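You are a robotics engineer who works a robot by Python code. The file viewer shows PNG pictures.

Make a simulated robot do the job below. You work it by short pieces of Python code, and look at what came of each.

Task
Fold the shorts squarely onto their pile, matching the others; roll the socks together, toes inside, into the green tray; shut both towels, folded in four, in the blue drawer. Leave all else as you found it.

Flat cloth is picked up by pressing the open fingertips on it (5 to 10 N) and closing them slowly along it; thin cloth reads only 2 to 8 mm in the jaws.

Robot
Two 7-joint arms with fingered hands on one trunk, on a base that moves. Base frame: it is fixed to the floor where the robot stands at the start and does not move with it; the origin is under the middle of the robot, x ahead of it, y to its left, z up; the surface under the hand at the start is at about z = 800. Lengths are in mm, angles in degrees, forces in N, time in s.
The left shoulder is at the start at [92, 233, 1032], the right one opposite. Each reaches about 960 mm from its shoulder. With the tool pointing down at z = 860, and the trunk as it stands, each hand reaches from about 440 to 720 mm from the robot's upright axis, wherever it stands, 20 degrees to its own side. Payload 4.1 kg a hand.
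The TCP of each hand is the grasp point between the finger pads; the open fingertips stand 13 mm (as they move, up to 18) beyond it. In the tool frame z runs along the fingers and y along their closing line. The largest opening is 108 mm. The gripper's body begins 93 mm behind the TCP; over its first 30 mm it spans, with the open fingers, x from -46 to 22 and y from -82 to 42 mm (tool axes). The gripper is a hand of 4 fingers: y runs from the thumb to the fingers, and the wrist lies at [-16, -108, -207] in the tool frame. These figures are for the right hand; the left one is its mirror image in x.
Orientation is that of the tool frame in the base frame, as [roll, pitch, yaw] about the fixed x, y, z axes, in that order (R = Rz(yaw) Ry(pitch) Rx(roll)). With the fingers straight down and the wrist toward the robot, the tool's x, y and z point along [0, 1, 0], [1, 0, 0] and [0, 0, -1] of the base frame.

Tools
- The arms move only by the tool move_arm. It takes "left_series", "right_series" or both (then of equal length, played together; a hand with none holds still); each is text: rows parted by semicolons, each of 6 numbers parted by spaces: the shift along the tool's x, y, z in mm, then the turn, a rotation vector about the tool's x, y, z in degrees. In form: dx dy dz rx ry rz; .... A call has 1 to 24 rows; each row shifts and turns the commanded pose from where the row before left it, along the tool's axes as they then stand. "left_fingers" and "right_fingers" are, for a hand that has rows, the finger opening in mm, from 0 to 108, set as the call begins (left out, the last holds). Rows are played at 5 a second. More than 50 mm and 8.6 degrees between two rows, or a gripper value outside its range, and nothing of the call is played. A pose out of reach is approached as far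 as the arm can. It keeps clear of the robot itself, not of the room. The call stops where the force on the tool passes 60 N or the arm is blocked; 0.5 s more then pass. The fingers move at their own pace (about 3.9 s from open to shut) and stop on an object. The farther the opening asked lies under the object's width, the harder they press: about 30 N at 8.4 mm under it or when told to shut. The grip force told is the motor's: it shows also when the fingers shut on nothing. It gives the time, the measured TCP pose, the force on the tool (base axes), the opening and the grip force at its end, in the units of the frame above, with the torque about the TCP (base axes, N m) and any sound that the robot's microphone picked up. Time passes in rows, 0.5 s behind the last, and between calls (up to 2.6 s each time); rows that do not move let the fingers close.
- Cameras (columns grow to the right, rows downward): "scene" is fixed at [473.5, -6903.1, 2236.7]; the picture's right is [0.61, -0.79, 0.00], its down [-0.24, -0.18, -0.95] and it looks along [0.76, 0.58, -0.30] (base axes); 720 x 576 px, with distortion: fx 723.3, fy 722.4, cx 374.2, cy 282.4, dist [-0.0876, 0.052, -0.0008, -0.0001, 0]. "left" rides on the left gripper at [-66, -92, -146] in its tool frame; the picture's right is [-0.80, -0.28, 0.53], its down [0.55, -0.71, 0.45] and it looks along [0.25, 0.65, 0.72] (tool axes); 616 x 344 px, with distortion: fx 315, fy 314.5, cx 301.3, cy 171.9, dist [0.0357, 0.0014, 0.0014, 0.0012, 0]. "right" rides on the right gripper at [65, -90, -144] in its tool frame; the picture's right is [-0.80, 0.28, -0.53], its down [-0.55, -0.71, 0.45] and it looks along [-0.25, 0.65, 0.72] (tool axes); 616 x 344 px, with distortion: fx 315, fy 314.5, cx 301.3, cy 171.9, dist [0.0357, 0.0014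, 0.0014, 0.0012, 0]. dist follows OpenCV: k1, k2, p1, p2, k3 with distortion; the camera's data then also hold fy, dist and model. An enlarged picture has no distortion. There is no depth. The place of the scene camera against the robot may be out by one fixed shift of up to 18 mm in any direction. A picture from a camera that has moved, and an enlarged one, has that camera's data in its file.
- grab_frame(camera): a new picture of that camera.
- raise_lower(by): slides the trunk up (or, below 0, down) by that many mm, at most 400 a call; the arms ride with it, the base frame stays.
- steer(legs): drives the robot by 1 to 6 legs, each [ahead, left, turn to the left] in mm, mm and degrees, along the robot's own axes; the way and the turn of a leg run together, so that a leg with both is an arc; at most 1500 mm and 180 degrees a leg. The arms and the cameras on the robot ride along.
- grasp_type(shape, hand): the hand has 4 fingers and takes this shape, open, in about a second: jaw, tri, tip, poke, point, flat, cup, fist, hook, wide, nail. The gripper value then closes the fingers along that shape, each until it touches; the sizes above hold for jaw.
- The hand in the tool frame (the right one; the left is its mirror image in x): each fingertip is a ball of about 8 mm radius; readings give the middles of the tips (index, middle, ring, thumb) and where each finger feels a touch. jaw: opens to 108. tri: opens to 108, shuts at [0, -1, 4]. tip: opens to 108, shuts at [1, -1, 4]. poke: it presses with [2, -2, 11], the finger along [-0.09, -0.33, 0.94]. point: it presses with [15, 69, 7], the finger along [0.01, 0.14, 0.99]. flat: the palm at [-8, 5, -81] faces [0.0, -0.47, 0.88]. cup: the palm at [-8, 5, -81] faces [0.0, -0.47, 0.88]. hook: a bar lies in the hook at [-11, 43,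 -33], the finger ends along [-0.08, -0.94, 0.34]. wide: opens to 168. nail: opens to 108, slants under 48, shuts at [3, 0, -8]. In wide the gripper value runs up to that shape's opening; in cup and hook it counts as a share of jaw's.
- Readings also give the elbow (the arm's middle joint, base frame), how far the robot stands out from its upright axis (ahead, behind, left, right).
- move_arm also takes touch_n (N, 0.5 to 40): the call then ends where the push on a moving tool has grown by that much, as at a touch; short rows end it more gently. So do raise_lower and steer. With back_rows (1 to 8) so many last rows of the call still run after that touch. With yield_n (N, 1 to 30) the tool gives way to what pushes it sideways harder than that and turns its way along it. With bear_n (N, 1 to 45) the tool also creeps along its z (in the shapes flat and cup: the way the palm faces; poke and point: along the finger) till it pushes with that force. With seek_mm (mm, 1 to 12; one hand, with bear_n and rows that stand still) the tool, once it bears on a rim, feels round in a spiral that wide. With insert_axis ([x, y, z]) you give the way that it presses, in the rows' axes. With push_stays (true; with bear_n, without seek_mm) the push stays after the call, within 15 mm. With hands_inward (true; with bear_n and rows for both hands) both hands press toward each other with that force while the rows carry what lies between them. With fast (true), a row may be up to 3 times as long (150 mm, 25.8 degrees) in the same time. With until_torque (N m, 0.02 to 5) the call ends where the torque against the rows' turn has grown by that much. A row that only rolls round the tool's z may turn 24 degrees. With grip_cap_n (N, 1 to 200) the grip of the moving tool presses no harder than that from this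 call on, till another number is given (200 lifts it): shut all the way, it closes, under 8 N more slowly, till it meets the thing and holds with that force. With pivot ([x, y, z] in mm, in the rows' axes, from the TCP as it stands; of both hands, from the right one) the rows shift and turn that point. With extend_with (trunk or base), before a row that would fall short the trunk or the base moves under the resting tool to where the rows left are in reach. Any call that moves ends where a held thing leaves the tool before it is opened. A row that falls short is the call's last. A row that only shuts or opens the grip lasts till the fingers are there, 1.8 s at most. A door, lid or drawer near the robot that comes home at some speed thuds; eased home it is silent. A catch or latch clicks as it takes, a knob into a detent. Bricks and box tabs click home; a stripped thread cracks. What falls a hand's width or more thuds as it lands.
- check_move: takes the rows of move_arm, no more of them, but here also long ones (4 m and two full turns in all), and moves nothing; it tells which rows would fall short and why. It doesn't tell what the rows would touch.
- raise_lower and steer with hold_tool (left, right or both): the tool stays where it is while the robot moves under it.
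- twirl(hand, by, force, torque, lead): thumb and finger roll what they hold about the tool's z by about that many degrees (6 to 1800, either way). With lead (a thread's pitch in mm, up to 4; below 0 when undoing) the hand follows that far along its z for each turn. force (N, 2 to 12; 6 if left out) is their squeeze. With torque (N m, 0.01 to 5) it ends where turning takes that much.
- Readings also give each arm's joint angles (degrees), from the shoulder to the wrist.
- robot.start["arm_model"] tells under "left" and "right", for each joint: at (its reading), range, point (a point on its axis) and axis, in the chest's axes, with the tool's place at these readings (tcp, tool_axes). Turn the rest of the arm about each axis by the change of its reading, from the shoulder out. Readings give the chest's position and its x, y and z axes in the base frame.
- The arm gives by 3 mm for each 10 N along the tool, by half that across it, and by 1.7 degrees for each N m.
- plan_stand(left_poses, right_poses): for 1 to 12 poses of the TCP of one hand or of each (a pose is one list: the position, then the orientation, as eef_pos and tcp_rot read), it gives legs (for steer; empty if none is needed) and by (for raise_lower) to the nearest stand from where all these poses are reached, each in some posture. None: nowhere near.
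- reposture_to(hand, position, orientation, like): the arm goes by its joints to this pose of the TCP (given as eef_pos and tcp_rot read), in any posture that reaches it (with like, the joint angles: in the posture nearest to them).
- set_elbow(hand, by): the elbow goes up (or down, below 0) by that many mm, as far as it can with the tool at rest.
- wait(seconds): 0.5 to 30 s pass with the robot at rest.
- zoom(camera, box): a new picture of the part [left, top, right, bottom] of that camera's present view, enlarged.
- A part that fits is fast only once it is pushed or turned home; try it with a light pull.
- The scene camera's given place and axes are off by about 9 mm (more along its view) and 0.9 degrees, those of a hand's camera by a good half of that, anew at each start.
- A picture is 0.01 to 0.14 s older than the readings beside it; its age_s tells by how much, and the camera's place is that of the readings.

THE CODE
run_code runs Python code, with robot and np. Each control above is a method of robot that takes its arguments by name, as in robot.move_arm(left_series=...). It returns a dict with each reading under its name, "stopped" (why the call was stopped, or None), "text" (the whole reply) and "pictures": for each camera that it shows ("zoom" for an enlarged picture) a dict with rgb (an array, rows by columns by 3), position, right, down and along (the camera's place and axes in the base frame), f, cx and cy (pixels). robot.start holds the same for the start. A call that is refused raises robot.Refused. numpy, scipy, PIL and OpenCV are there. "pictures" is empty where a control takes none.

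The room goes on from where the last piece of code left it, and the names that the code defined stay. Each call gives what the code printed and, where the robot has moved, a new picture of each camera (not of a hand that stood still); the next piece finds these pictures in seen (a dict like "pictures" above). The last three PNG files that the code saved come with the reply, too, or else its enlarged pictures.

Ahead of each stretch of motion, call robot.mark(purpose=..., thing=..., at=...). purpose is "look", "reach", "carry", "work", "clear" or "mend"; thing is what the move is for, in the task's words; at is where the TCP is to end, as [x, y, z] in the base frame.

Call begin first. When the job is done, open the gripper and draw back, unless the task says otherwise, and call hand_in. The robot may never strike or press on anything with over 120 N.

Request:
begin()

```text
The code runs in /workdir/runs/start0.
time: 0.0
left_eef_pos: [561.6, -23.3, 848.0]
left_tcp_rot: [180.0, 0.0, 90.0]
left_contact_force: [0.0, 0.0, 0.0]
left_ft_torque: [0.0, 0.0, 0.0]
left_grip_width: 107.5
left_finger_force: 0.1
left_shape: jaw
left_fingertips: [[-9.2, 61.1, 4.1], [10.6, 61.1, 4.4], [28.6, 62.2, 0.1], [7.8, -61.0, 2.4]]
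left_joint angles: [92.0, 37.5, -71.0, 106.9, -118.8, 89.8, -92.0]
left_elbow: [461.0, 326.0, 1085.0]
right_eef_pos: [498.6, -402.7, 830.6]
right_tcp_rot: [-179.9, -0.1, 90.0]
right_contact_force: [0.0, 0.0, 0.0]
right_ft_torque: [0.0, 0.0, 0.0]
right_grip_width: 107.8
right_finger_force: 0.1
right_shape: jaw
right_fingertips: [[9.2, 61.1, 4.4], [-10.1, 61.8, 4.0], [-28.1, 62.1, -0.4], [-6.6, -61.4, 1.8]]
right_joint angles: [11.9, 94.8, -6.1, 119.3, -104.5, 61.2, -142.6]
right_elbow: [123.0, -618.0, 1048.0]
trunk travel left (down, up): [-517.0, 423.0]
robot x, y, heading: [1.5, 0.4, 0.3]
stands out: [640.0, 290.0, 380.0, 690.0]
chest position: [3.6, -1.8, 1010.5]
chest axes: [[1.0, 0.0, -0.0035], [0.0, 1.0, 0.0018], [0.0035, -0.0018, 1.0]]
at 0 s; pictures: scene, right, left
```

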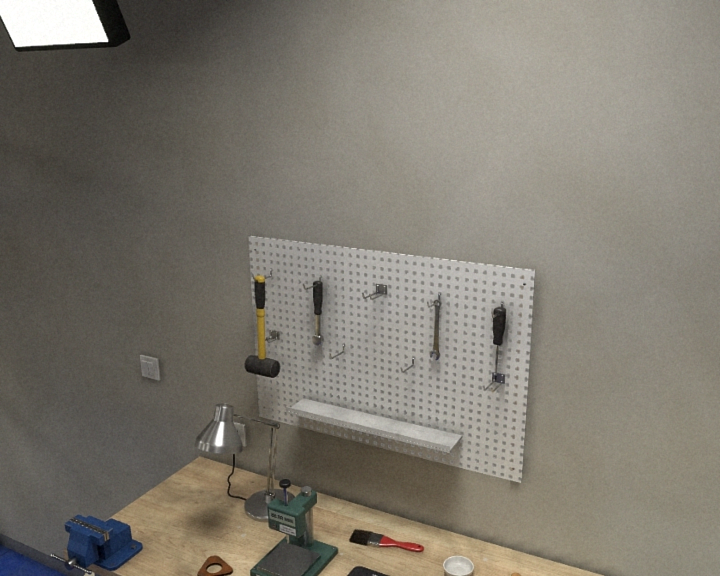

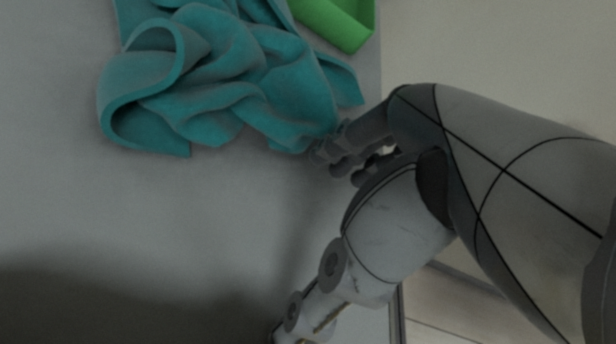

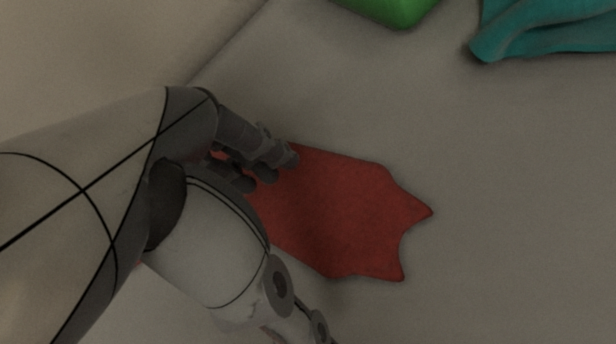

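```python
import os, json
for k,v in robot.start.items():
    if k=='pictures':
        for c,p in v.items():
            print(c,{kk:(vv if kk!='rgb' else vv.shape) for kk,vv in p.items()})
    elif k!='text': print(k,v)
print(os.getcwd(), os.listdir('.'))
print([m for m in dir(robot) if not m.startswith('_')])
```

```text
stopped None
time 0.0
left_eef_pos [561.6, -23.3, 848.0]
left_tcp_rot [180.0, 0.0, 90.0]
left_contact_force [0.0, 0.0, 0.0]
left_ft_torque [0.0, 0.0, 0.0]
left_grip_width 107.5
left_finger_force 0.1
left_shape jaw
left_fingertips [[-9.2, 61.1, 4.1], [10.6, 61.1, 4.4], [28.6, 62.2, 0.1], [7.8, -61.0, 2.4]]
left_joint angles [92.0, 37.5, -71.0, 106.9, -118.8, 89.8, -92.0]
left_elbow [461.0, 326.0, 1085.0]
right_eef_pos [498.6, -402.7, 830.6]
right_tcp_rot [-179.9, -0.1, 90.0]
right_contact_force [0.0, 0.0, 0.0]
right_ft_torque [0.0, 0.0, 0.0]
right_grip_width 107.8
right_finger_force 0.1
right_shape jaw
right_fingertips [[9.2, 61.1, 4.4], [-10.1, 61.8, 4.0], [-28.1, 62.1, -0.4], [-6.6, -61.4, 1.8]]
right_joint angles [11.9, 94.8, -6.1, 119.3, -104.5, 61.2, -142.6]
right_elbow [123.0, -618.0, 1048.0]
trunk travel left (down, up) [-517.0, 423.0]
robot x, y, heading [1.5, 0.4, 0.3]
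stands out [640.0, 290.0, 380.0, 690.0]
chest position [3.6, -1.8, 1010.5]
chest axes [[1.0, 0.0, -0.0035], [0.0, 1.0, 0.0018], [0.0035, -0.0018, 1.0]]
scene {'position': array([  473.5, -6903.1,  2236.7]), 'right': array([ 0.6078, -0.7941,  0.    ]), 'down': array([-0.2407, -0.1842, -0.9529]), 'along': array([ 0.7567,  0.5792, -0.3031]), 'f': 723.3, 'cx': 374.2, 'cy': 282.4, 'fy': 722.4, 'dist': array([-0.0876,  0.052 , -0.0008, -0.0001,  0.    ]), 'model': 'radial', 'age_s': 0.018, 'rgb': (576, 720, 3)}
right {'position': array([ 408.9, -338.3,  974.6]), 'right': array([ 0.2848, -0.7985,  0.5303]), 'down': array([-0.7058, -0.549 , -0.4476]), 'along': array([ 0.6486, -0.2469, -0.72  ]), 'f': 315.0, 'cx': 301.3, 'cy': 171.9, 'fy': 314.5, 'dist': array([0.0357, 0.0014, 0.0014, 0.0012, 0.    ]), 'model': 'radial', 'age_s': 0.046, 'rgb': (344, 616, 3)}
left {'position': array([469.6, -89.3, 993.9]), 'right': array([-0.283 , -0.7974, -0.533 ]), 'down': array([-0.7064,  0.5492, -0.4465]), 'along': array([ 0.6489,  0.2501, -0.7187]), 'f': 315.0, 'cx': 301.3, 'cy': 171.9, 'fy': 314.5, 'dist': array([0.0357, 0.0014, 0.0014, 0.0012, 0.    ]), 'model': 'radial', 'age_s': 0.03, 'rgb': (344, 616, 3)}
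arm_model {'left': {'at': [92.0, 37.47, -70.95, 106.92, -118.79, 89.78, -91.98], 'range': [[-66.0, 170.0], [-23.0, 147.0], [-147.0, 147.0], [2.0, 144.0], [-164.0, 164.0], [-115.0, 115.0], [-172.0, 172.0]], 'point': [[66.4, 167.5, 0.2], [88.1, 234.4, 21.7], [195.7, 271.4, 37.4], [456.8, 327.7, 75.9], [491.1, 223.2, 82.8], [445.9, -3.5, 48.0], [479.3, -3.6, 4.2]], 'axis': [[0.001, -0.9559, -0.2938], [-0.0382, -0.2936, 0.9552], [-0.937, -0.3217, -0.1364], [0.1495, -0.0162, -0.9886], [-0.0295, 0.9994, -0.0208], [0.7942, 0.0361, 0.6066], [-0.6071, 0.0025, 0.7946]], 'slides': [False, False, False, False, False, False, False], 'tcp': [555.5, -20.3, -158.2], 'tool_axes': [[0.0003, 1.0, -0.0029], [1.0, -0.0003, 0.0066], [0.0066, -0.0029, -1.0]]}, 'right': {'at': [11.92, 94.81, -6.13, 119.29, -104.52, 61.25, -142.61], 'range': [[-66.0, 170.0], [-23.0, 147.0], [-147.0, 147.0], [2.0, 144.0], [-164.0, 164.0], [-115.0, 115.0], [-172.0, 172.0]], 'point': [[66.4, -163.9, 0.8], [70.9, -237.3, 1.4], [76.0, -351.6, 11.8], [119.1, -616.6, 39.0], [224.9, -586.9, 47.0], [383.2, -415.6, 31.7], [416.6, -415.7, -12.1]], 'axis': [[-0.0011, -0.9548, 0.2972], [-0.9777, -0.0614, -0.2006], [0.044, -0.995, 0.0902], [-0.0995, 0.0855, 0.9914], [0.8454, 0.5326, 0.039], [-0.483, 0.7937, -0.3699], [0.6065, -0.0014, -0.7951]], 'slides': [False, False, False, False, False, False, False], 'tcp': [492.7, -399.8, -174.7], 'tool_axes': [[-0.0002, 1.0, -0.0019], [1.0, 0.0002, 0.0059], [0.0059, -0.0019, -1.0]]}}
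/workdir/runs/start0 ['now.json', '.link', '.new', '.mark', '.shown', 'printed.txt', 'pics']
['Refused', 'start']
at 0 s; pictures: none, as the robot has not moved
```

```python
import numpy as np, cv2
from PIL import Image
from scipy.spatial.transform import Rotation as Rot
H={}   # history of pictures
def K_of(p):
    return np.array([[p['f'],0,p['cx']],[0,p.get('fy',p['f']),p['cy']],[0,0,1.]])
def D_of(p):
    d=p.get('dist',None)
    return np.zeros(5) if d is None else np.array(d,float)
def Rc(p): return np.array([p['right'],p['down'],p['along']],float)
def proj(p,P):
    P=np.atleast_2d(np.array(P,float))
    c=(P-np.array(p['position']))@Rc(p).T
    z=c[:,2]; x=c[:,0]/z; y=c[:,1]/z
    k1,k2,p1,p2,k3=D_of(p)
    r2=x*x+y*y; f=1+k1*r2+k2*r2*r2+k3*r2**3
    xd=x*f+2*p1*x*y+p2*(r2+2*x*x); yd=y*f+p1*(r2+2*y*y)+2*p2*x*y
    K=K_of(p)
    uv=np.stack([K[0,0]*xd+K[0,2],K[1,1]*yd+K[1,2]],1)
    uv[z<=1]=-1e4
    return uv
def ray(p,u,v):
    n=cv2.undistortPoints(np.array([[[u,v]]],float),K_of(p),D_of(p))[0,0]
    d=Rc(p).T@np.array([n[0],n[1],1.]); return d/np.linalg.norm(d)
def hit(p,u,v,z=800):
    d=ray(p,u,v); o=np.array(p['position'],float)
    return o+d*(z-o[2])/d[2]
def tri(obs):
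    A=np.zeros((3,3)); b=np.zeros(3)
    for p,u,v in obs:
        d=ray(p,u,v); M=np.eye(3)-np.outer(d,d); A+=M; b+=M@np.array(p['position'])
    X=np.linalg.solve(A,b)
    return X,[np.round(proj(p,X)[0]-[u,v],1) for p,u,v in obs]
def ortho(p,xr,yr,z=800,s=1.0,gain=1.0,grid=True):
    # image up = +x, image left = +y
    xs=np.arange(xr[1],xr[0],-1/s); ys=np.arange(yr[1],yr[0],-1/s)
    X,Y=np.meshgrid(xs,ys,indexing='ij')
    uv=proj(p,np.stack([X.ravel(),Y.ravel(),np.full(X.size,z)],1)).astype(np.float32)
    im=cv2.remap(p['rgb'],uv[:,0].reshape(X.shape),uv[:,1].reshape(X.shape),cv2.INTER_CUBIC,borderValue=0)
    im=np.clip(im.astype(float)*gain,0,255).astype(np.uint8)
    return drawgrid(im,xr,yr,s) if grid else im
def drawgrid(im,xr,yr,s,step=100):
    im=np.ascontiguousarray(im); ov=im.copy()
    for x in range(int(np.ceil(xr[0]/step))*step,int(xr[1])+1,step):
        r=int(round((xr[1]-x)*s)); cv2.line(ov,(0,r),(im.shape[1],r),(255,255,0),1)
    for y in range(int(np.ceil(yr[0]/step))*step,int(yr[1])+1,step):
        c=int(round((yr[1]-y)*s)); cv2.line(ov,(c,0),(c,im.shape[0]),(255,255,0),1)
    im=cv2.addWeighted(ov,0.35,im,0.65,0)
    for x in range(int(np.ceil(xr[0]/step))*step,int(xr[1])+1,step):
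        r=int(round((xr[1]-x)*s)); cv2.putText(im,str(x),(2,r-2),0,0.4,(255,255,0),1)
    for y in range(int(np.ceil(yr[0]/step))*step,int(yr[1])+1,step):
        c=int(round((yr[1]-y)*s)); cv2.putText(im,str(y),(c+2,12),0,0.4,(255,255,0),1)
    return im
def save(name,im): Image.fromarray(im).save(name)
H['l0']=robot.start['pictures']['left']; H['r0']=robot.start['pictures']['right']
xr=(200,1200); yr=(-900,600)
a=ortho(H['l0'],xr,yr,s=0.7,gain=1.6); b=ortho(H['r0'],xr,yr,s=0.7,gain=1.6)
save('a.png',a); save('b.png',b)
```

```text
at 0 s; pictures: a.png, b.png
```

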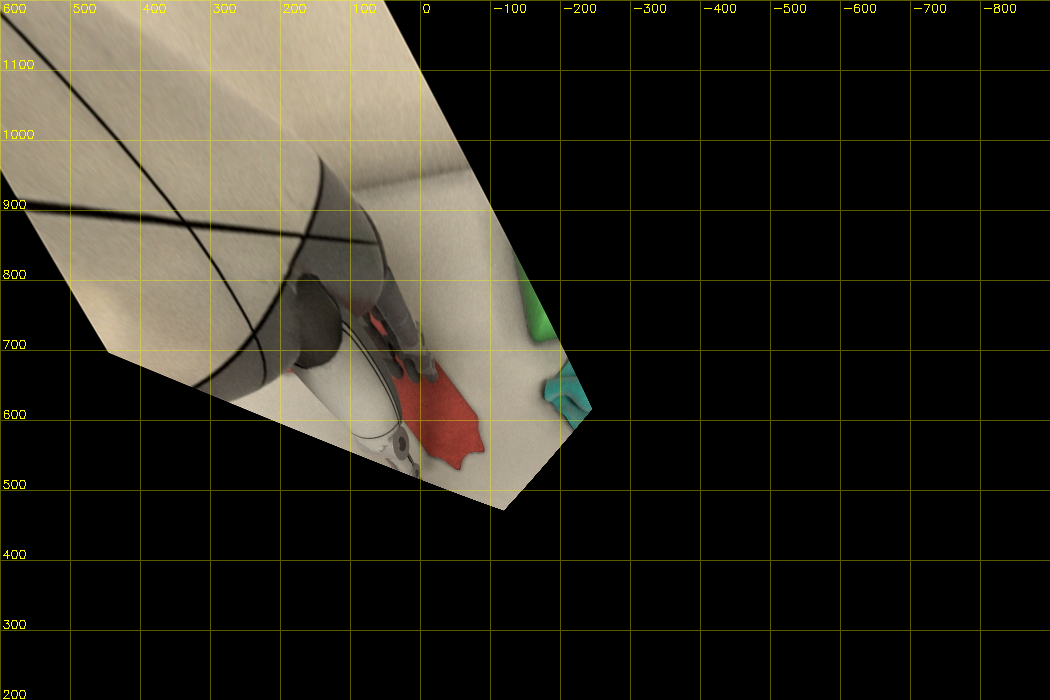

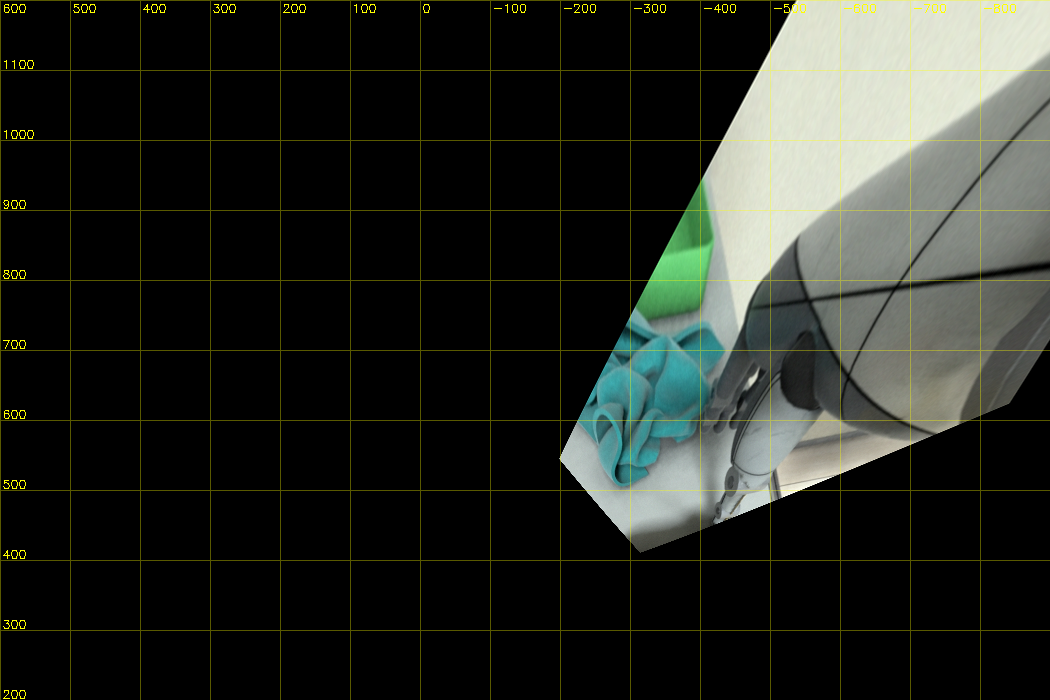

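```python
S=dict(robot.start)
def upd(r,pr=True):
    global S
    for k,v in r.items():
        if k not in('pictures',): S[k]=v
    if pr:
        print('t',r.get('time'),'stopped',r.get('stopped'))
        for h in('left','right'):
            if h+'_eef_pos' in r:
                print(' ',h,r[h+'_eef_pos'],r[h+'_tcp_rot'],'F',r.get(h+'_contact_force'),'w',r.get(h+'_grip_width'),'gf',r.get(h+'_finger_force'),'J',r.get(h+'_joint angles'))
    return r
robot.mark(purpose='look',thing='the table with shorts, socks, towels, tray and drawer',at=[562,-23,1228])
r=upd(robot.raise_lower(by=380))
print(r['text'])
```

```text
t 5.2 stopped None
  left [562.5, -23.9, 1227.4] [-179.9, -0.1, 90.0] F [-0.2, -0.4, -0.7] w 107.5 gf 0.0 J [92.0, 37.4, -71.0, 106.9, -118.8, 89.8, -92.0]
  right [498.8, -403.2, 1210.0] [-179.9, -0.1, 90.0] F [1.1, -0.2, -0.2] w 107.8 gf 0.1 J [11.6, 95.0, -6.0, 119.4, -104.4, 61.0, -142.5]
time: 5.2
left_eef_pos: [562.5, -23.9, 1227.4]
left_tcp_rot: [-179.9, -0.1, 90.0]
left_contact_force: [-0.2, -0.4, -0.7]
left_ft_torque: [-0.1, -0.06, 0.04]
left_grip_width: 107.5
left_finger_force: 0.0
left_shape: jaw
left_fingertips: [[-9.2, 61.1, 4.1], [10.6, 61.1, 4.4], [28.6, 62.2, 0.1], [7.8, -61.0, 2.4]]
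left_joint angles: [92.0, 37.4, -71.0, 106.9, -118.8, 89.8, -92.0]
left_elbow: [461.0, 326.0, 1465.0]
right_eef_pos: [498.8, -403.2, 1210.0]
right_tcp_rot: [-179.9, -0.1, 90.0]
right_contact_force: [1.1, -0.2, -0.2]
right_ft_torque: [0.09, 0.08, -0.23]
right_grip_width: 107.8
right_finger_force: 0.1
right_shape: jaw
right_fingertips: [[9.2, 61.1, 4.4], [-10.1, 61.8, 4.0], [-28.1, 62.1, -0.4], [-6.6, -61.4, 1.8]]
right_joint angles: [11.6, 95.0, -6.0, 119.4, -104.4, 61.0, -142.5]
right_elbow: [122.0, -618.0, 1429.0]
trunk travel left (down, up): [-897.0, 43.0]
robot x, y, heading: [1.5, 0.4, 0.3]
stands out: [640.0, 290.0, 380.0, 690.0]
chest position: [4.9, -2.5, 1390.4]
chest axes: [[1.0, 0.0, -0.0035], [0.0, 1.0, 0.0018], [0.0035, -0.0018, 1.0]]
at 5 s; pictures: scene, right, left
```

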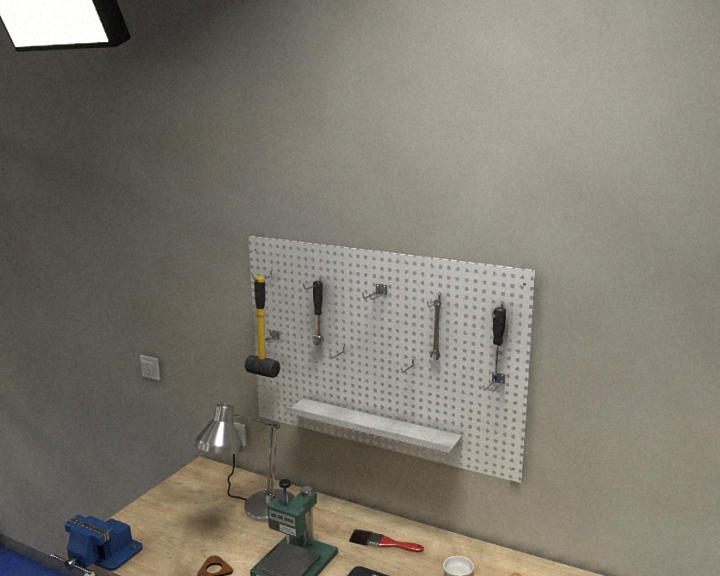

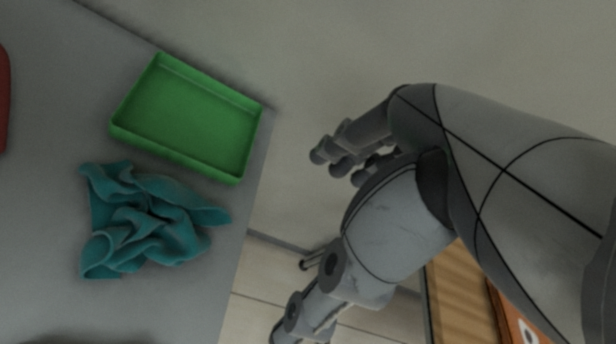

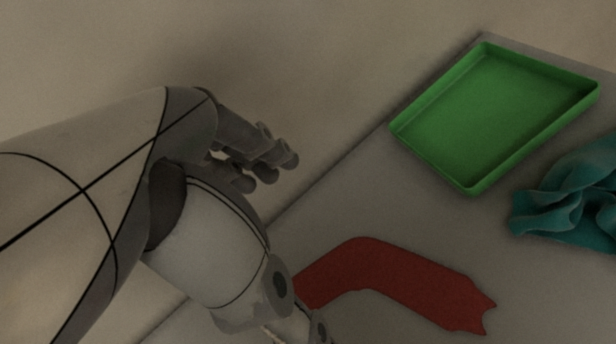

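```python
H['l1']=seen['left']; H['r1']=seen['right']
xr=(200,1200); yr=(-700,800)
a=ortho(H['l1'],xr,yr,s=0.7,gain=1.6); b=ortho(H['r1'],xr,yr,s=0.7,gain=1.6)
save('a.png',a); save('b.png',b)
```

```text
at 5 s; pictures: a.png, b.png
```

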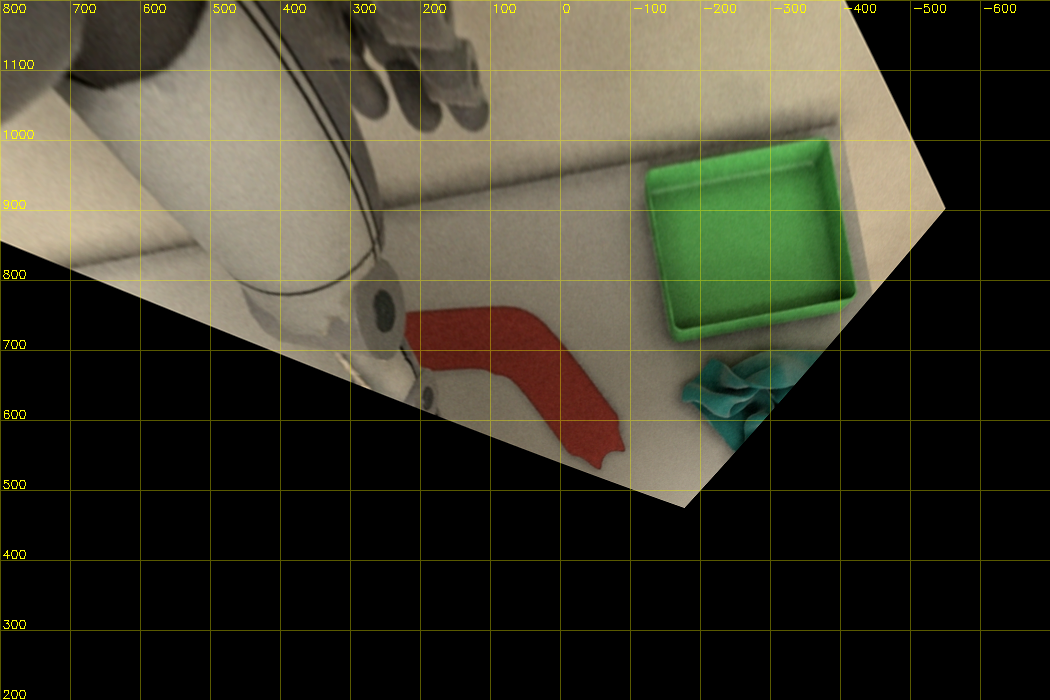

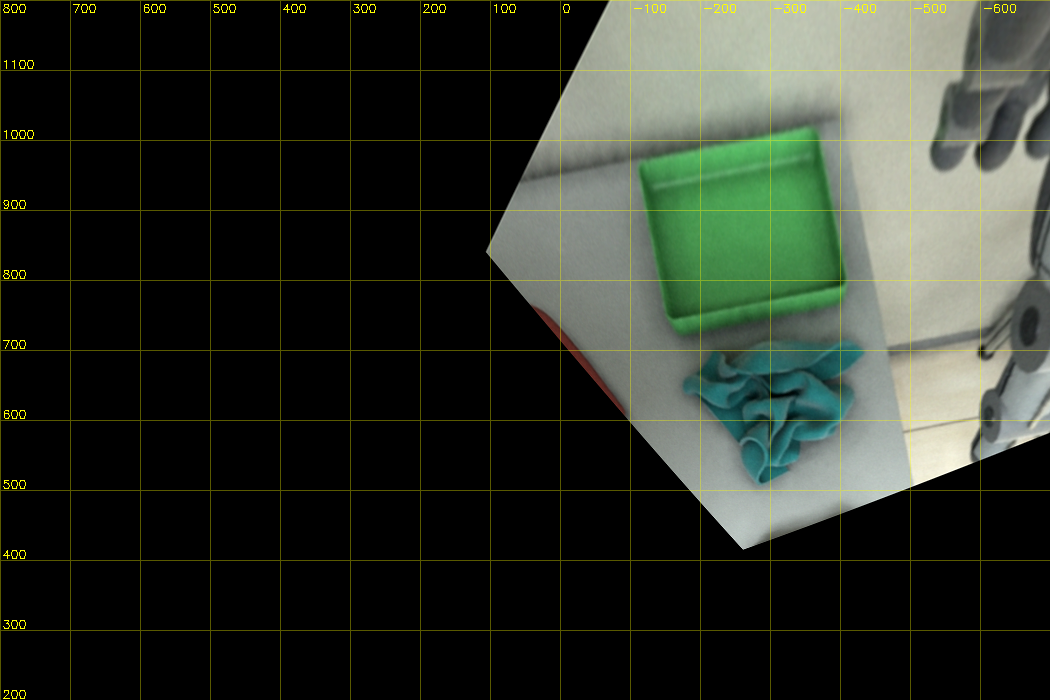

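```python
R0=np.array([[0,1,0],[1,0,0],[0,0,-1.]])
def Rz(a): return Rot.from_euler('z',a,degrees=True).as_matrix()
def Rx(a): return Rot.from_euler('x',a,degrees=True).as_matrix()
def Ry(a): return Rot.from_euler('y',a,degrees=True).as_matrix()
def ori(yaw=0,tilt=0,roll=0): return Rz(yaw)@R0@Rx(-tilt)@Ry(roll)
def rpy2R(e): return Rot.from_euler('xyz',e,degrees=True).as_matrix()
def R2rpy(R): return Rot.from_matrix(R).as_euler('xyz',degrees=True)
def cur(h): return np.array(S[h+'_eef_pos'],float), rpy2R(S[h+'_tcp_rot'])
def nsteps(a,b,mm,deg):
    return max(1,int(np.ceil(np.linalg.norm(b[0]-a[0])/mm-1e-6)),int(np.ceil(np.degrees(Rot.from_matrix(a[1].T@b[1]).magnitude())/deg-1e-6)))
def interp(a,b,n):
    rv=Rot.from_matrix(a[1].T@b[1]).as_rotvec()
    return [(a[0]+(b[0]-a[0])*i/n, a[1]@Rot.from_rotvec(rv*i/n).as_matrix()) for i in range(1,n+1)]
def rows_of(start,poses):
    out=[];p,R=start
    for q,Q in poses:
        d=R.T@(q-p); rv=np.degrees(Rot.from_matrix(R.T@Q).as_rotvec())
        out.append(' '.join('%.2f'%x for x in list(d)+list(rv))); p,R=q,Q
    return out
def plan(L=None,R=None,mm=45,deg=8,start=None):
    W={'left':L,'right':R}; W={h:w for h,w in W.items() if w is not None}
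    st={h:(start[h] if start and h in start else cur(h)) for h in W}; last=dict(st); P={h:[] for h in W}
    for i in range(max(len(w) for w in W.values())):
        tg={}
        for h,w in W.items():
            t=w[i] if i<len(w) and w[i] is not None else last[h]
            tg[h]=(np.array(t[0],float), last[h][1] if t[1] is None else t[1])
        m=mm[i] if isinstance(mm,(list,tuple)) else mm
        n=max(nsteps(last[h],tg[h],m,deg) for h in W)
        for h in W: P[h]+=interp(last[h],tg[h],n); last[h]=tg[h]
    return {h:rows_of(st[h],P[h]) for h in W}
def chk(L=None,R=None,start=None):
    rows=plan(L,R,mm=150,deg=25,start=start)
    r=robot.check_move(**{h+'_series':'; '.join(v) for h,v in rows.items()})
    print(r['text']); return r
def go(L=None,R=None,lf=None,rf=None,mm=45,deg=8,hold=0,pr=True,start=None,**kw):
    rows=plan(L,R,mm,deg,start)
    for h in rows: rows[h]+=['0 0 0 0 0 0']*hold
    n=len(next(iter(rows.values()))); k=int(np.ceil(n/24)); per=int(np.ceil(n/k))
    for i in range(0,n,per):
        a={h+'_series':'; '.join(v[i:i+per]) for h,v in rows.items()}
        if i==0:
            if lf is not None: a['left_fingers']=lf
            if rf is not None: a['right_fingers']=rf
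        r=upd(robot.move_arm(**a,**kw),pr)
        if r.get('stopped'): break
    return r
Lp=[([470,430,1260],ori(55,-5))]; Rp=[([480,-110,1240],ori(30,-15))]
r=chk(Lp,Rp)
```

```text
every row is in reach
left fingertips at the last pose, as now bent (base frame): [[510.0, 476.0, 1251.0], [495.0, 487.0, 1251.0], [481.0, 498.0, 1255.0], [427.0, 386.0, 1264.0]]
right fingertips at the last pose, as now bent (base frame): [[524.0, -72.0, 1222.0], [535.0, -88.0, 1222.0], [544.0, -103.0, 1226.0], [431.0, -145.0, 1255.0]]
at 5 s; pictures: scene
```

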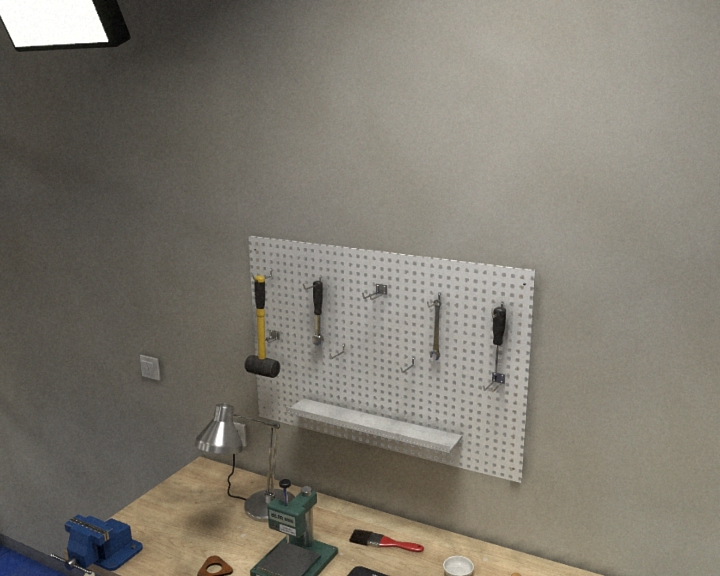

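```python
robot.mark(purpose='look',thing='the shorts, their pile, the second sock and towel, the blue drawer',at=[470,430,1260])
r=go(Lp,Rp)
```

```text
t 8.7 stopped None
  left [467.6, 432.2, 1260.3] [-174.9, 0.1, 144.9] F [0.1, -0.1, -1.1] w 107.5 gf 0.1 J [76.3, 101.3, -66.7, 122.9, -104.5, 90.5, -85.0]
  right [478.0, -108.3, 1241.3] [-164.9, 0.0, 120.1] F [0.6, -1.5, 0.7] w 107.8 gf 0.0 J [66.4, 51.7, -40.8, 118.6, -103.5, 97.2, -137.0]
at 9 s; pictures: scene, right, left
```

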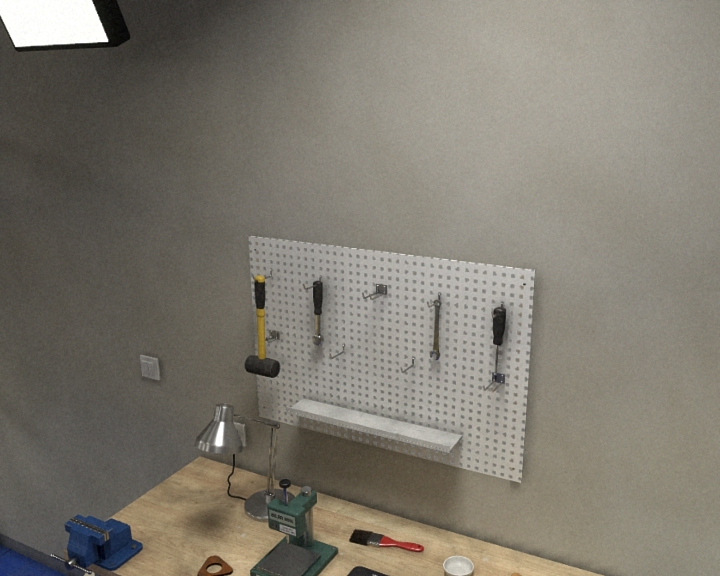

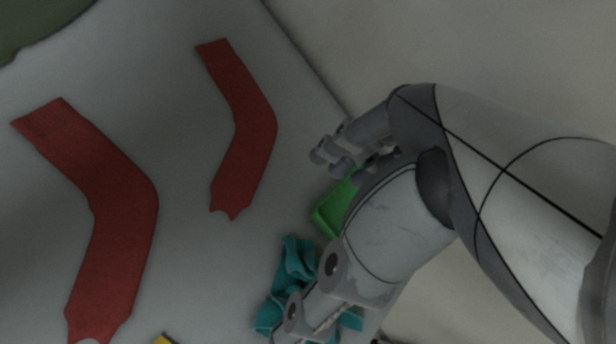

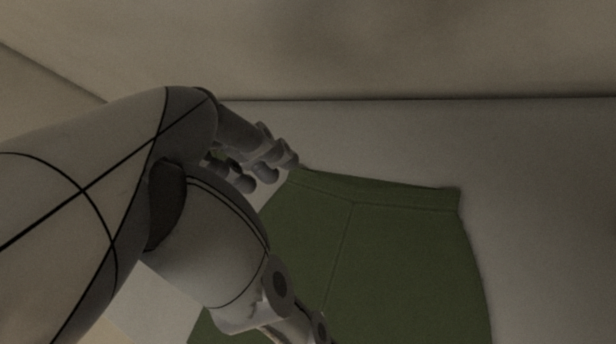

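```python
H['l2']=seen['left']; H['r2']=seen['right']
xr=(0,1100); yr=(-600,1500)
a=ortho(H['l2'],xr,yr,s=0.55,gain=1.8); b=ortho(H['r2'],xr,yr,s=0.55,gain=1.6)
save('a.png',a); save('b.png',b)
```

```text
at 9 s; pictures: a.png, b.png
```

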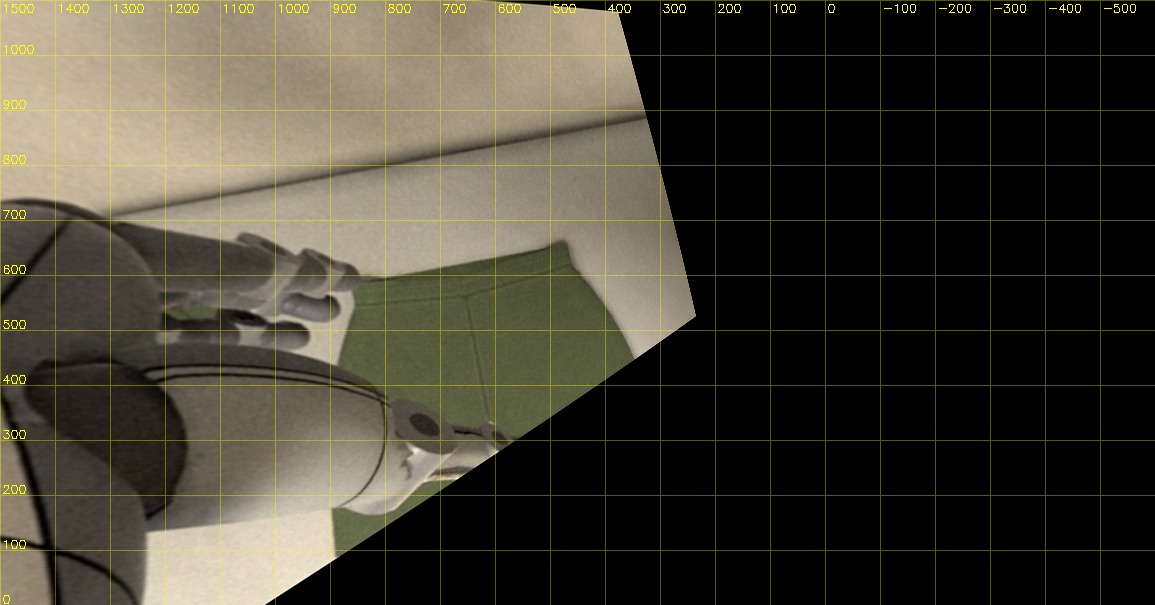

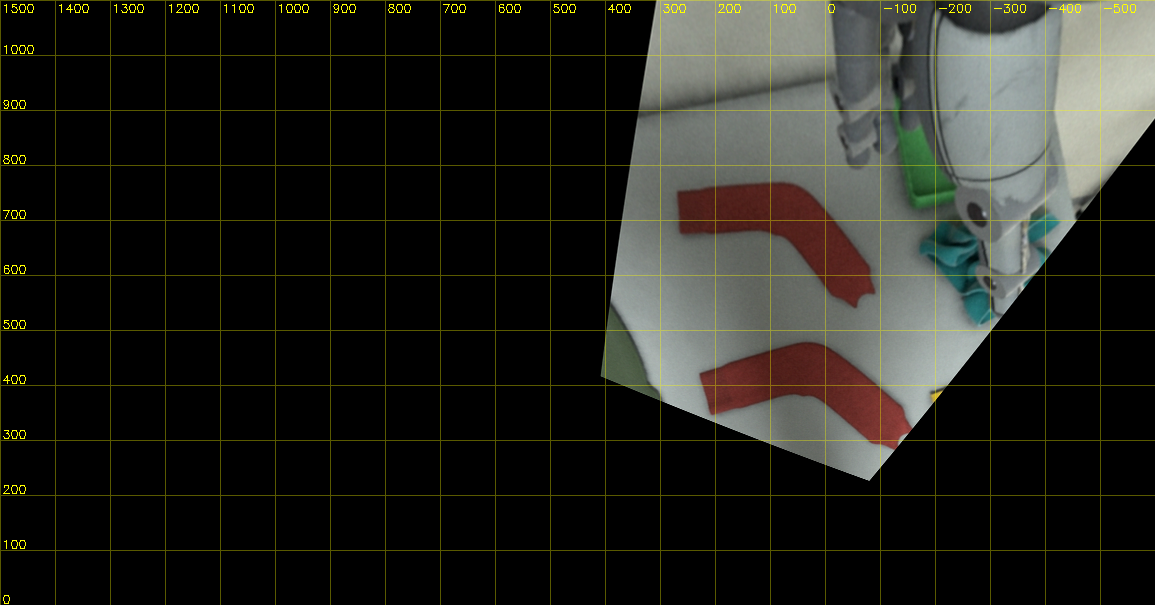

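```python
import time
AM=robot.start['arm_model']
def fk(h,q,full=False):
    m=AM[h]; T=np.eye(4); pts=[]; axs=[]
    for i in range(7):
        p=np.array(m['point'][i]); a=np.array(m['axis'][i]); a=a/np.linalg.norm(a)
        pts.append(T[:3,:3]@p+T[:3,3]); axs.append(T[:3,:3]@a)
        R=Rot.from_rotvec(a*np.radians(q[i]-m['at'][i])).as_matrix()
        M=np.eye(4); M[:3,:3]=R; M[:3,3]=p-R@p; T=T@M
    p=T[:3,:3]@np.array(m['tcp'])+T[:3,3]; R=T[:3,:3]@np.array(m['tool_axes']).T
    return (p,R,np.array(pts),np.array(axs)) if full else (p,R)
def chest(): return np.array(S['chest position']),np.array(S['chest axes']).T
for h in('left','right'):
    p,R,pts,_=fk(h,S[h+'_joint angles'],True); c,C=chest()
    print(h,c+C@p,R2rpy(C@R),np.round(pts@C.T+c))
Lp=[([250,720,1300],ori(100,-5))]; Rp=[([380,-250,1270],ori(20,-35))]
r=chk(Lp,Rp)
```

```text
left [ 464.35333864  433.48782188 1261.24088455] [-174.90748702    0.24797902  144.88532729] [[  71.  168. 1390.]
 [  92.  237. 1406.]
 [ 104.  347. 1437.]
 [ 162.  599. 1513.]
 [ 262.  555. 1519.]
 [ 399.  370. 1477.]
 [ 416.  394. 1430.]]
right [ 475.02205985 -106.92910274 1243.44515899] [-165.03484651    0.16834505  120.02148407] [[  71. -163. 1391.]
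 [  91. -233. 1404.]
 [ 178. -306. 1387.]
 [ 401. -456. 1359.]
 [ 453. -369. 1401.]
 [ 438. -146. 1471.]
 [ 456. -136. 1420.]]
every row is in reach
left fingertips at the last pose, as now bent (base frame): [[248.0, 780.0, 1290.0], [229.0, 778.0, 1290.0], [211.0, 775.0, 1294.0], [254.0, 658.0, 1303.0]]
right fingertips at the last pose, as now bent (base frame): [[422.0, -226.0, 1232.0], [429.0, -243.0, 1231.0], [438.0, -259.0, 1235.0], [335.0, -274.0, 1303.0]]
at 9 s; pictures: scene
```

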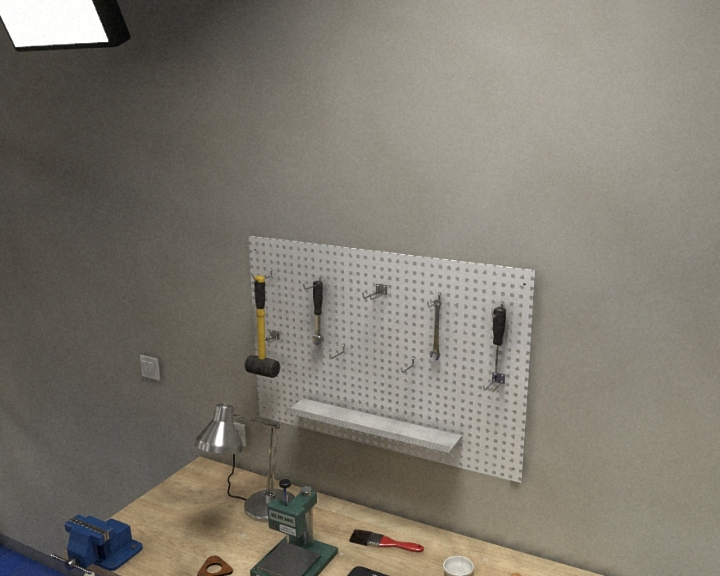

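```python
robot.mark(purpose='look',thing='the pile of shorts, the second towel and the blue drawer',at=[250,720,1300])
r=go(Lp,Rp)
H['l3']=r['pictures']['left']; H['r3']=r['pictures']['right']
xr=(-200,1100); yr=(-700,1700)
a=ortho(H['l3'],xr,yr,s=0.5,gain=1.8); b=ortho(H['r3'],xr,yr,s=0.5,gain=1.6)
save('a.png',a); save('b.png',b)
```

```text
t 11.6 stopped None
  left [248.1, 719.2, 1300.0] [-175.0, 0.0, -169.9] F [0.1, -1.2, -0.1] w 107.5 gf 0.1 J [71.8, 138.7, -81.9, 104.4, -98.1, 81.6, -95.3]
  right [379.2, -249.8, 1271.2] [-145.1, 0.1, 110.1] F [-0.4, -1.3, 0.6] w 107.8 gf 0.1 J [64.6, 75.7, -42.9, 123.6, -80.3, 101.2, -136.9]
Traceback (most recent call last):
  File "code9", line 4, in <module>
    H['l3']=r['pictures']['left']; H['r3']=r['pictures']['right']
            ~~~~~~~~~~~~~^^^^^^^^
KeyError: 'left'
at 12 s; pictures: scene, right, left
```

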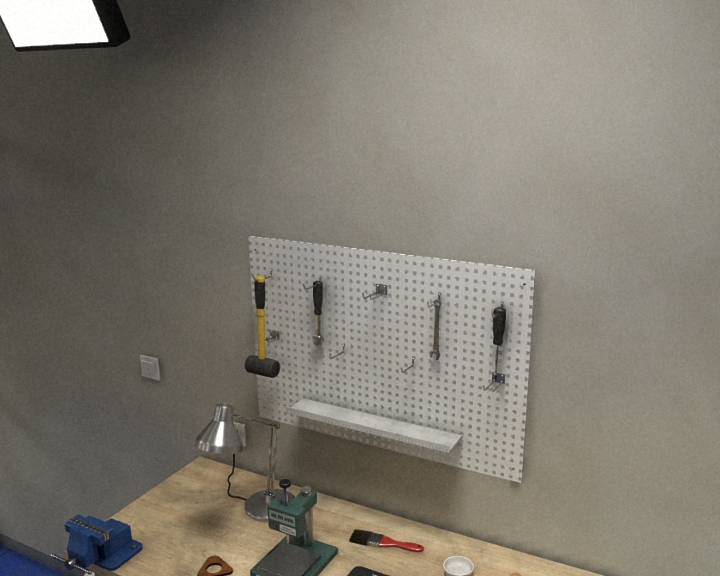

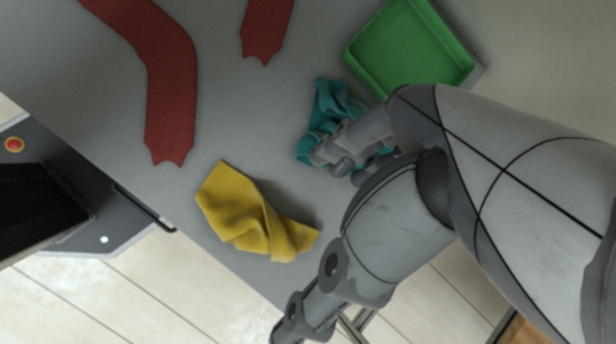

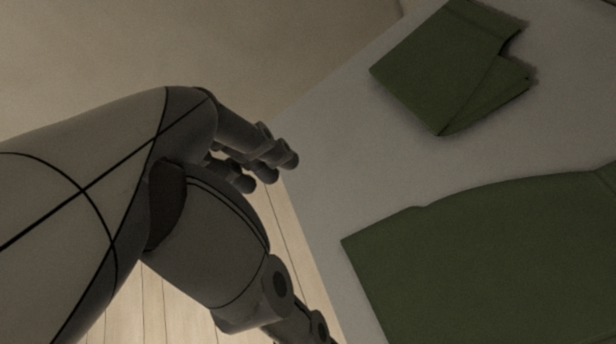

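```python
H['l3']=seen['left']; H['r3']=seen['right']
xr=(-200,1100); yr=(-700,1700)
a=ortho(H['l3'],xr,yr,s=0.5,gain=1.8); b=ortho(H['r3'],xr,yr,s=0.5,gain=1.4)
save('a.png',a); save('b.png',b)
def zoom(c,box):
    r=robot.zoom(camera=c,box=box); return r['pictures']['zoom']
def bright(im,g=1.8,gam=1.0): return (np.clip((im/255.*g),0,1)**gam*255).astype(np.uint8)
z=zoom('left',[350,0,560,150]); H['pile_z']=z; print(z['rgb'].shape,{k:v for k,v in z.items() if k!='rgb'})
save('c.png',bright(z['rgb'],2.5))
```

```text
(346, 616, 3) {'position': array([ 326.4,  652.8, 1453.3]), 'right': array([ 0.8431, -0.1823, -0.506 ]), 'down': array([-0.4094, -0.8275, -0.3842]), 'along': array([-0.3487,  0.531 , -0.7723]), 'f': 732.9, 'cx': -41.2, 'cy': 396.7, 'age_s': 0.029}
at 12 s; pictures: a.png, b.png, c.png
```

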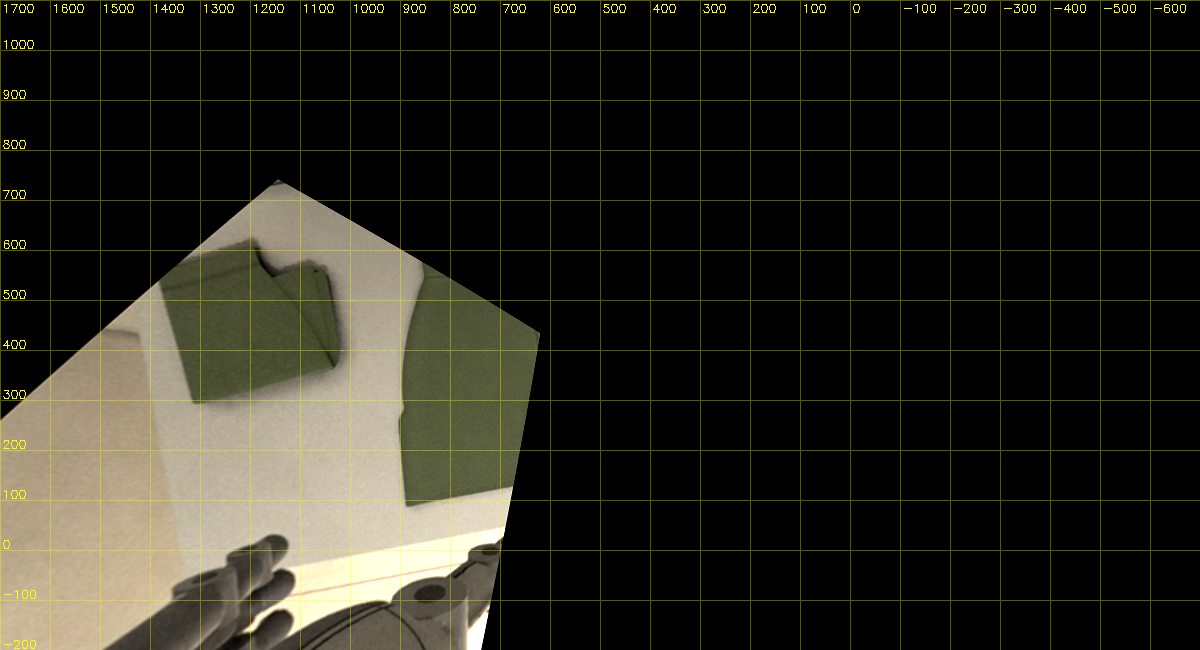

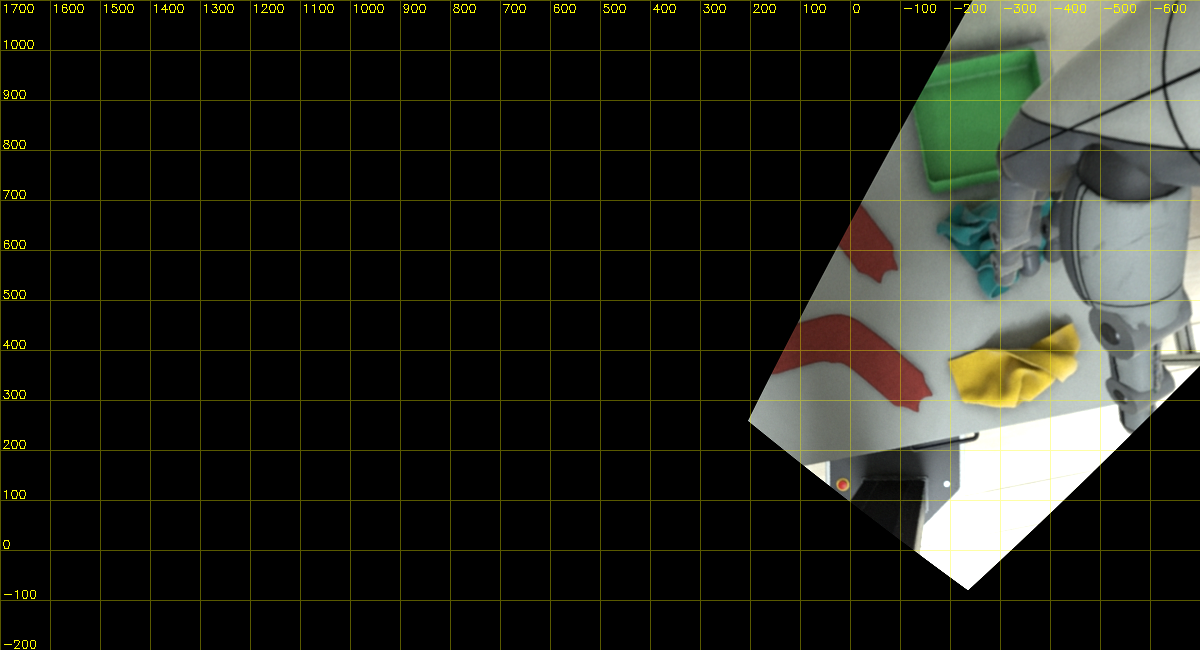

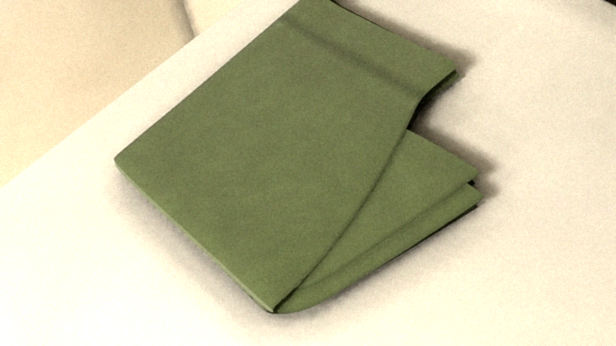

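```python
z=zoom('right',[0,110,260,290]); H['handle_z']=z; save('a.png',bright(z['rgb'],1.3,0.7))
z=zoom('right',[170,140,340,280]); H['yel_z']=z; save('b.png',bright(z['rgb'],1.3))
z=zoom('left',[420,0,560,100]); H['pile_z2']=z; save('c.png',bright(z['rgb'],3.0))
```

```text
at 12 s; pictures: a.png, b.png, c.png
```

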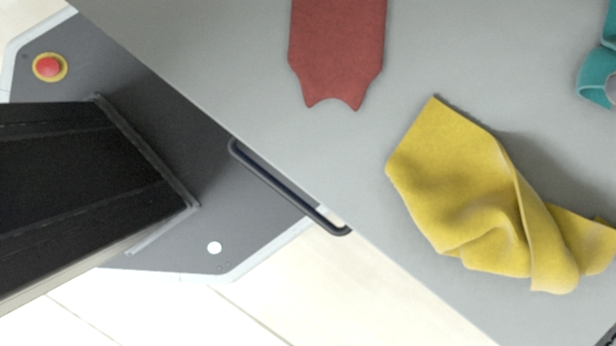

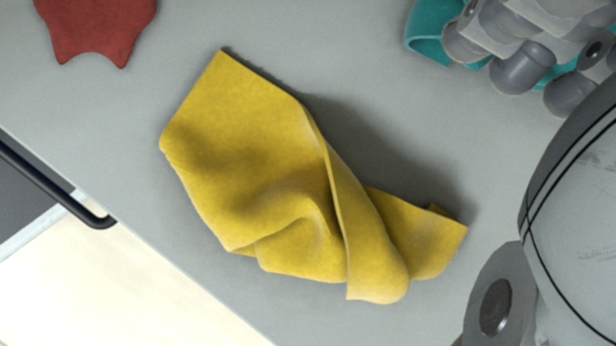

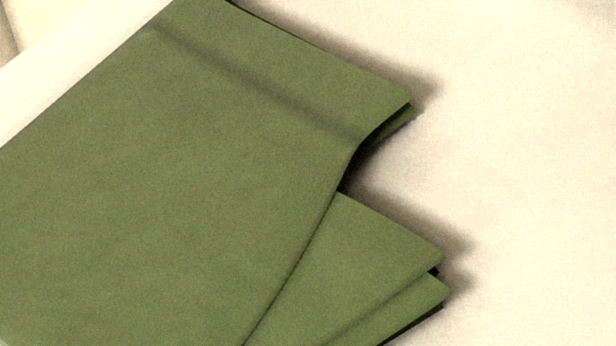

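```python
# table edges from several pictures
def pts(p,L,z=800): return np.array([hit(p,u,v,z) for u,v in L])
print('back edge',pts(H['l2'],[(230,100),(400,99),(610,96)]).round(), pts(H['r1'],[(80,0),(150,43),(274,110)]).round())
print('front edge',pts(H['handle_z'],[(70,5),(232,136),(352,232),(497,344)]).round(),pts(H['l3'],[(283,183),(345,342)]).round())
print('right edge',pts(H['r1'],[(274,110),(246,230),(218,343)]).round())
print('left edge',pts(H['l3'],[(402,17),(270,124)]).round())
def fkJ(h,q):
    p,R,P,A=fk(h,q,True)
    J=np.vstack([np.cross(A,p-P).T,A.T*200]); return p,R,J,P
def ik(h,p,R,q0,it=80):
    lim=np.array(AM[h]['range']); q=np.array(q0,float)
    for i in range(it):
        pp,RR,J,P=fkJ(h,q)
        e=np.r_[p-pp,200*Rot.from_matrix(R@RR.T).as_rotvec()]
        if np.linalg.norm(e)<1: return q,0
        if np.linalg.norm(e)>80: e*=80/np.linalg.norm(e)
        w=np.ones(7)
        for k in range(2):
            Jw=J*w; dq=w*(Jw.T@np.linalg.solve(Jw@Jw.T+100*np.eye(6),e))
            qn=q+np.degrees(dq); bad=(qn<lim[:,0]+2)|(qn>lim[:,1]-2)
            if not bad.any(): break
            w[bad]=0
        q=np.clip(qn,lim[:,0]+2,lim[:,1]-2)
    return q,np.linalg.norm(e)
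t=time.time(); print(ik('left',np.array([500,200,-400.]),ori(0),AM['left']['at']),time.time()-t)
```

```text
back edge [[ 718. 1244.  800.]
 [ 824.  666.  800.]
 [ 886.  331.  800.]] [[ 953.   52.  800.]
 [ 969.  -89.  800.]
 [1032. -395.  800.]]
front edge [[ 177.   49.  800.]
 [ 209. -119.  800.]
 [ 235. -259.  800.]
 [ 275. -447.  800.]] [[ -30. 1095.  800.]
 [  44.  693.  800.]]
right edge [[1032. -395.  800.]
 [ 699. -467.  800.]
 [ 507. -506.  800.]]
left edge [[ 429. 1422.  800.]
 [ -38. 1318.  800.]]
(array([  63.9284727 ,   61.72497326,  -86.49520639,  123.68844743,
       -149.49141323,   68.14329593,  -87.52432004]), 0) 0.013480663299560547
at 12 s; pictures: none, as the robot has not moved
```

```python
TA=11.0; TO=np.array([186.,0,0]); TR=Rz(TA)
def T2B(p): return TO+TR@np.array(p,float)
def B2T(p): return (np.array(p,float)-TO)@TR
def tpose(u,v,z,yaw=0,tilt=0,roll=0): return (T2B([u,v,z]),ori(yaw+TA,tilt,roll))
def orthoT(p,ur,vr,z=800,s=1.0,gain=1.0,grid=True,step=100):
    xs=np.arange(ur[1],ur[0],-1/s); ys=np.arange(vr[1],vr[0],-1/s)
    X,Y=np.meshgrid(xs,ys,indexing='ij')
    P=np.stack([X.ravel(),Y.ravel(),np.full(X.size,z)],1)@TR.T+TO
    uv=proj(p,P).astype(np.float32)
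    im=cv2.remap(p['rgb'],uv[:,0].reshape(X.shape),uv[:,1].reshape(X.shape),cv2.INTER_CUBIC,borderValue=0)
    im=np.clip(im.astype(float)*gain,0,255).astype(np.uint8)
    return drawgrid(im,ur,vr,s,step) if grid else im
def hitT(p,L,z=800): return np.array([B2T(hit(p,u,v,z)) for u,v in L]).round(1)
print('waist',hitT(H['l2'],[(296,166),(460,188),(354,202)]))
print('hem L',hitT(H['l3'],[(340,240),(388,343),(420,207),(600,172)]))
print('pile',hitT(H['pile_z'],[(114,159),(274,312),(458,68),(479,174),(483,198),(418,100)],830))
print('socks',hitT(H['r2'],[(11,124),(60,98),(195,47),(225,38)]))
ur=(-100,800); vr=(-550,1400)
a=orthoT(H['l3'],ur,vr,s=0.6,gain=2,grid=False); b=orthoT(H['l2'],ur,vr,s=0.6,gain=2,grid=False); c=orthoT(H['r2'],ur,vr,s=0.6,gain=1.4,grid=False); d=orthoT(H['r3'],ur,vr,s=0.6,gain=1.3,grid=False)
m=a.copy()
for x in (c,b,d): k=m.sum(2)==0; m[k]=x[k]
save('a.png',drawgrid(m,ur,vr,0.6))
```

```text
waist [[557.3 754.2 800. ]
 [558.7 372.9 800. ]
 [493.5 569.2 800. ]]
hem L [[ 73.8 890.2 800. ]
 [ 71.3 674.2 800. ]
 [258.3 860.9 800. ]
 [519.5 760.4 800. ]]
pile [[ 351.9 1236.6  830. ]
 [ 370.9  961.1  830. ]
 [ 625.3 1066.4  830. ]
 [ 564.5  963.9  830. ]
 [ 551.5  943.1  830. ]
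 [ 584.4 1062.6  830. ]]
socks [[197.9 170.5 800. ]
 [273.2 177.8 800. ]
 [533.  163.8 800. ]
 [606.3 154.5 800. ]]
at 12 s; pictures: a.png
```

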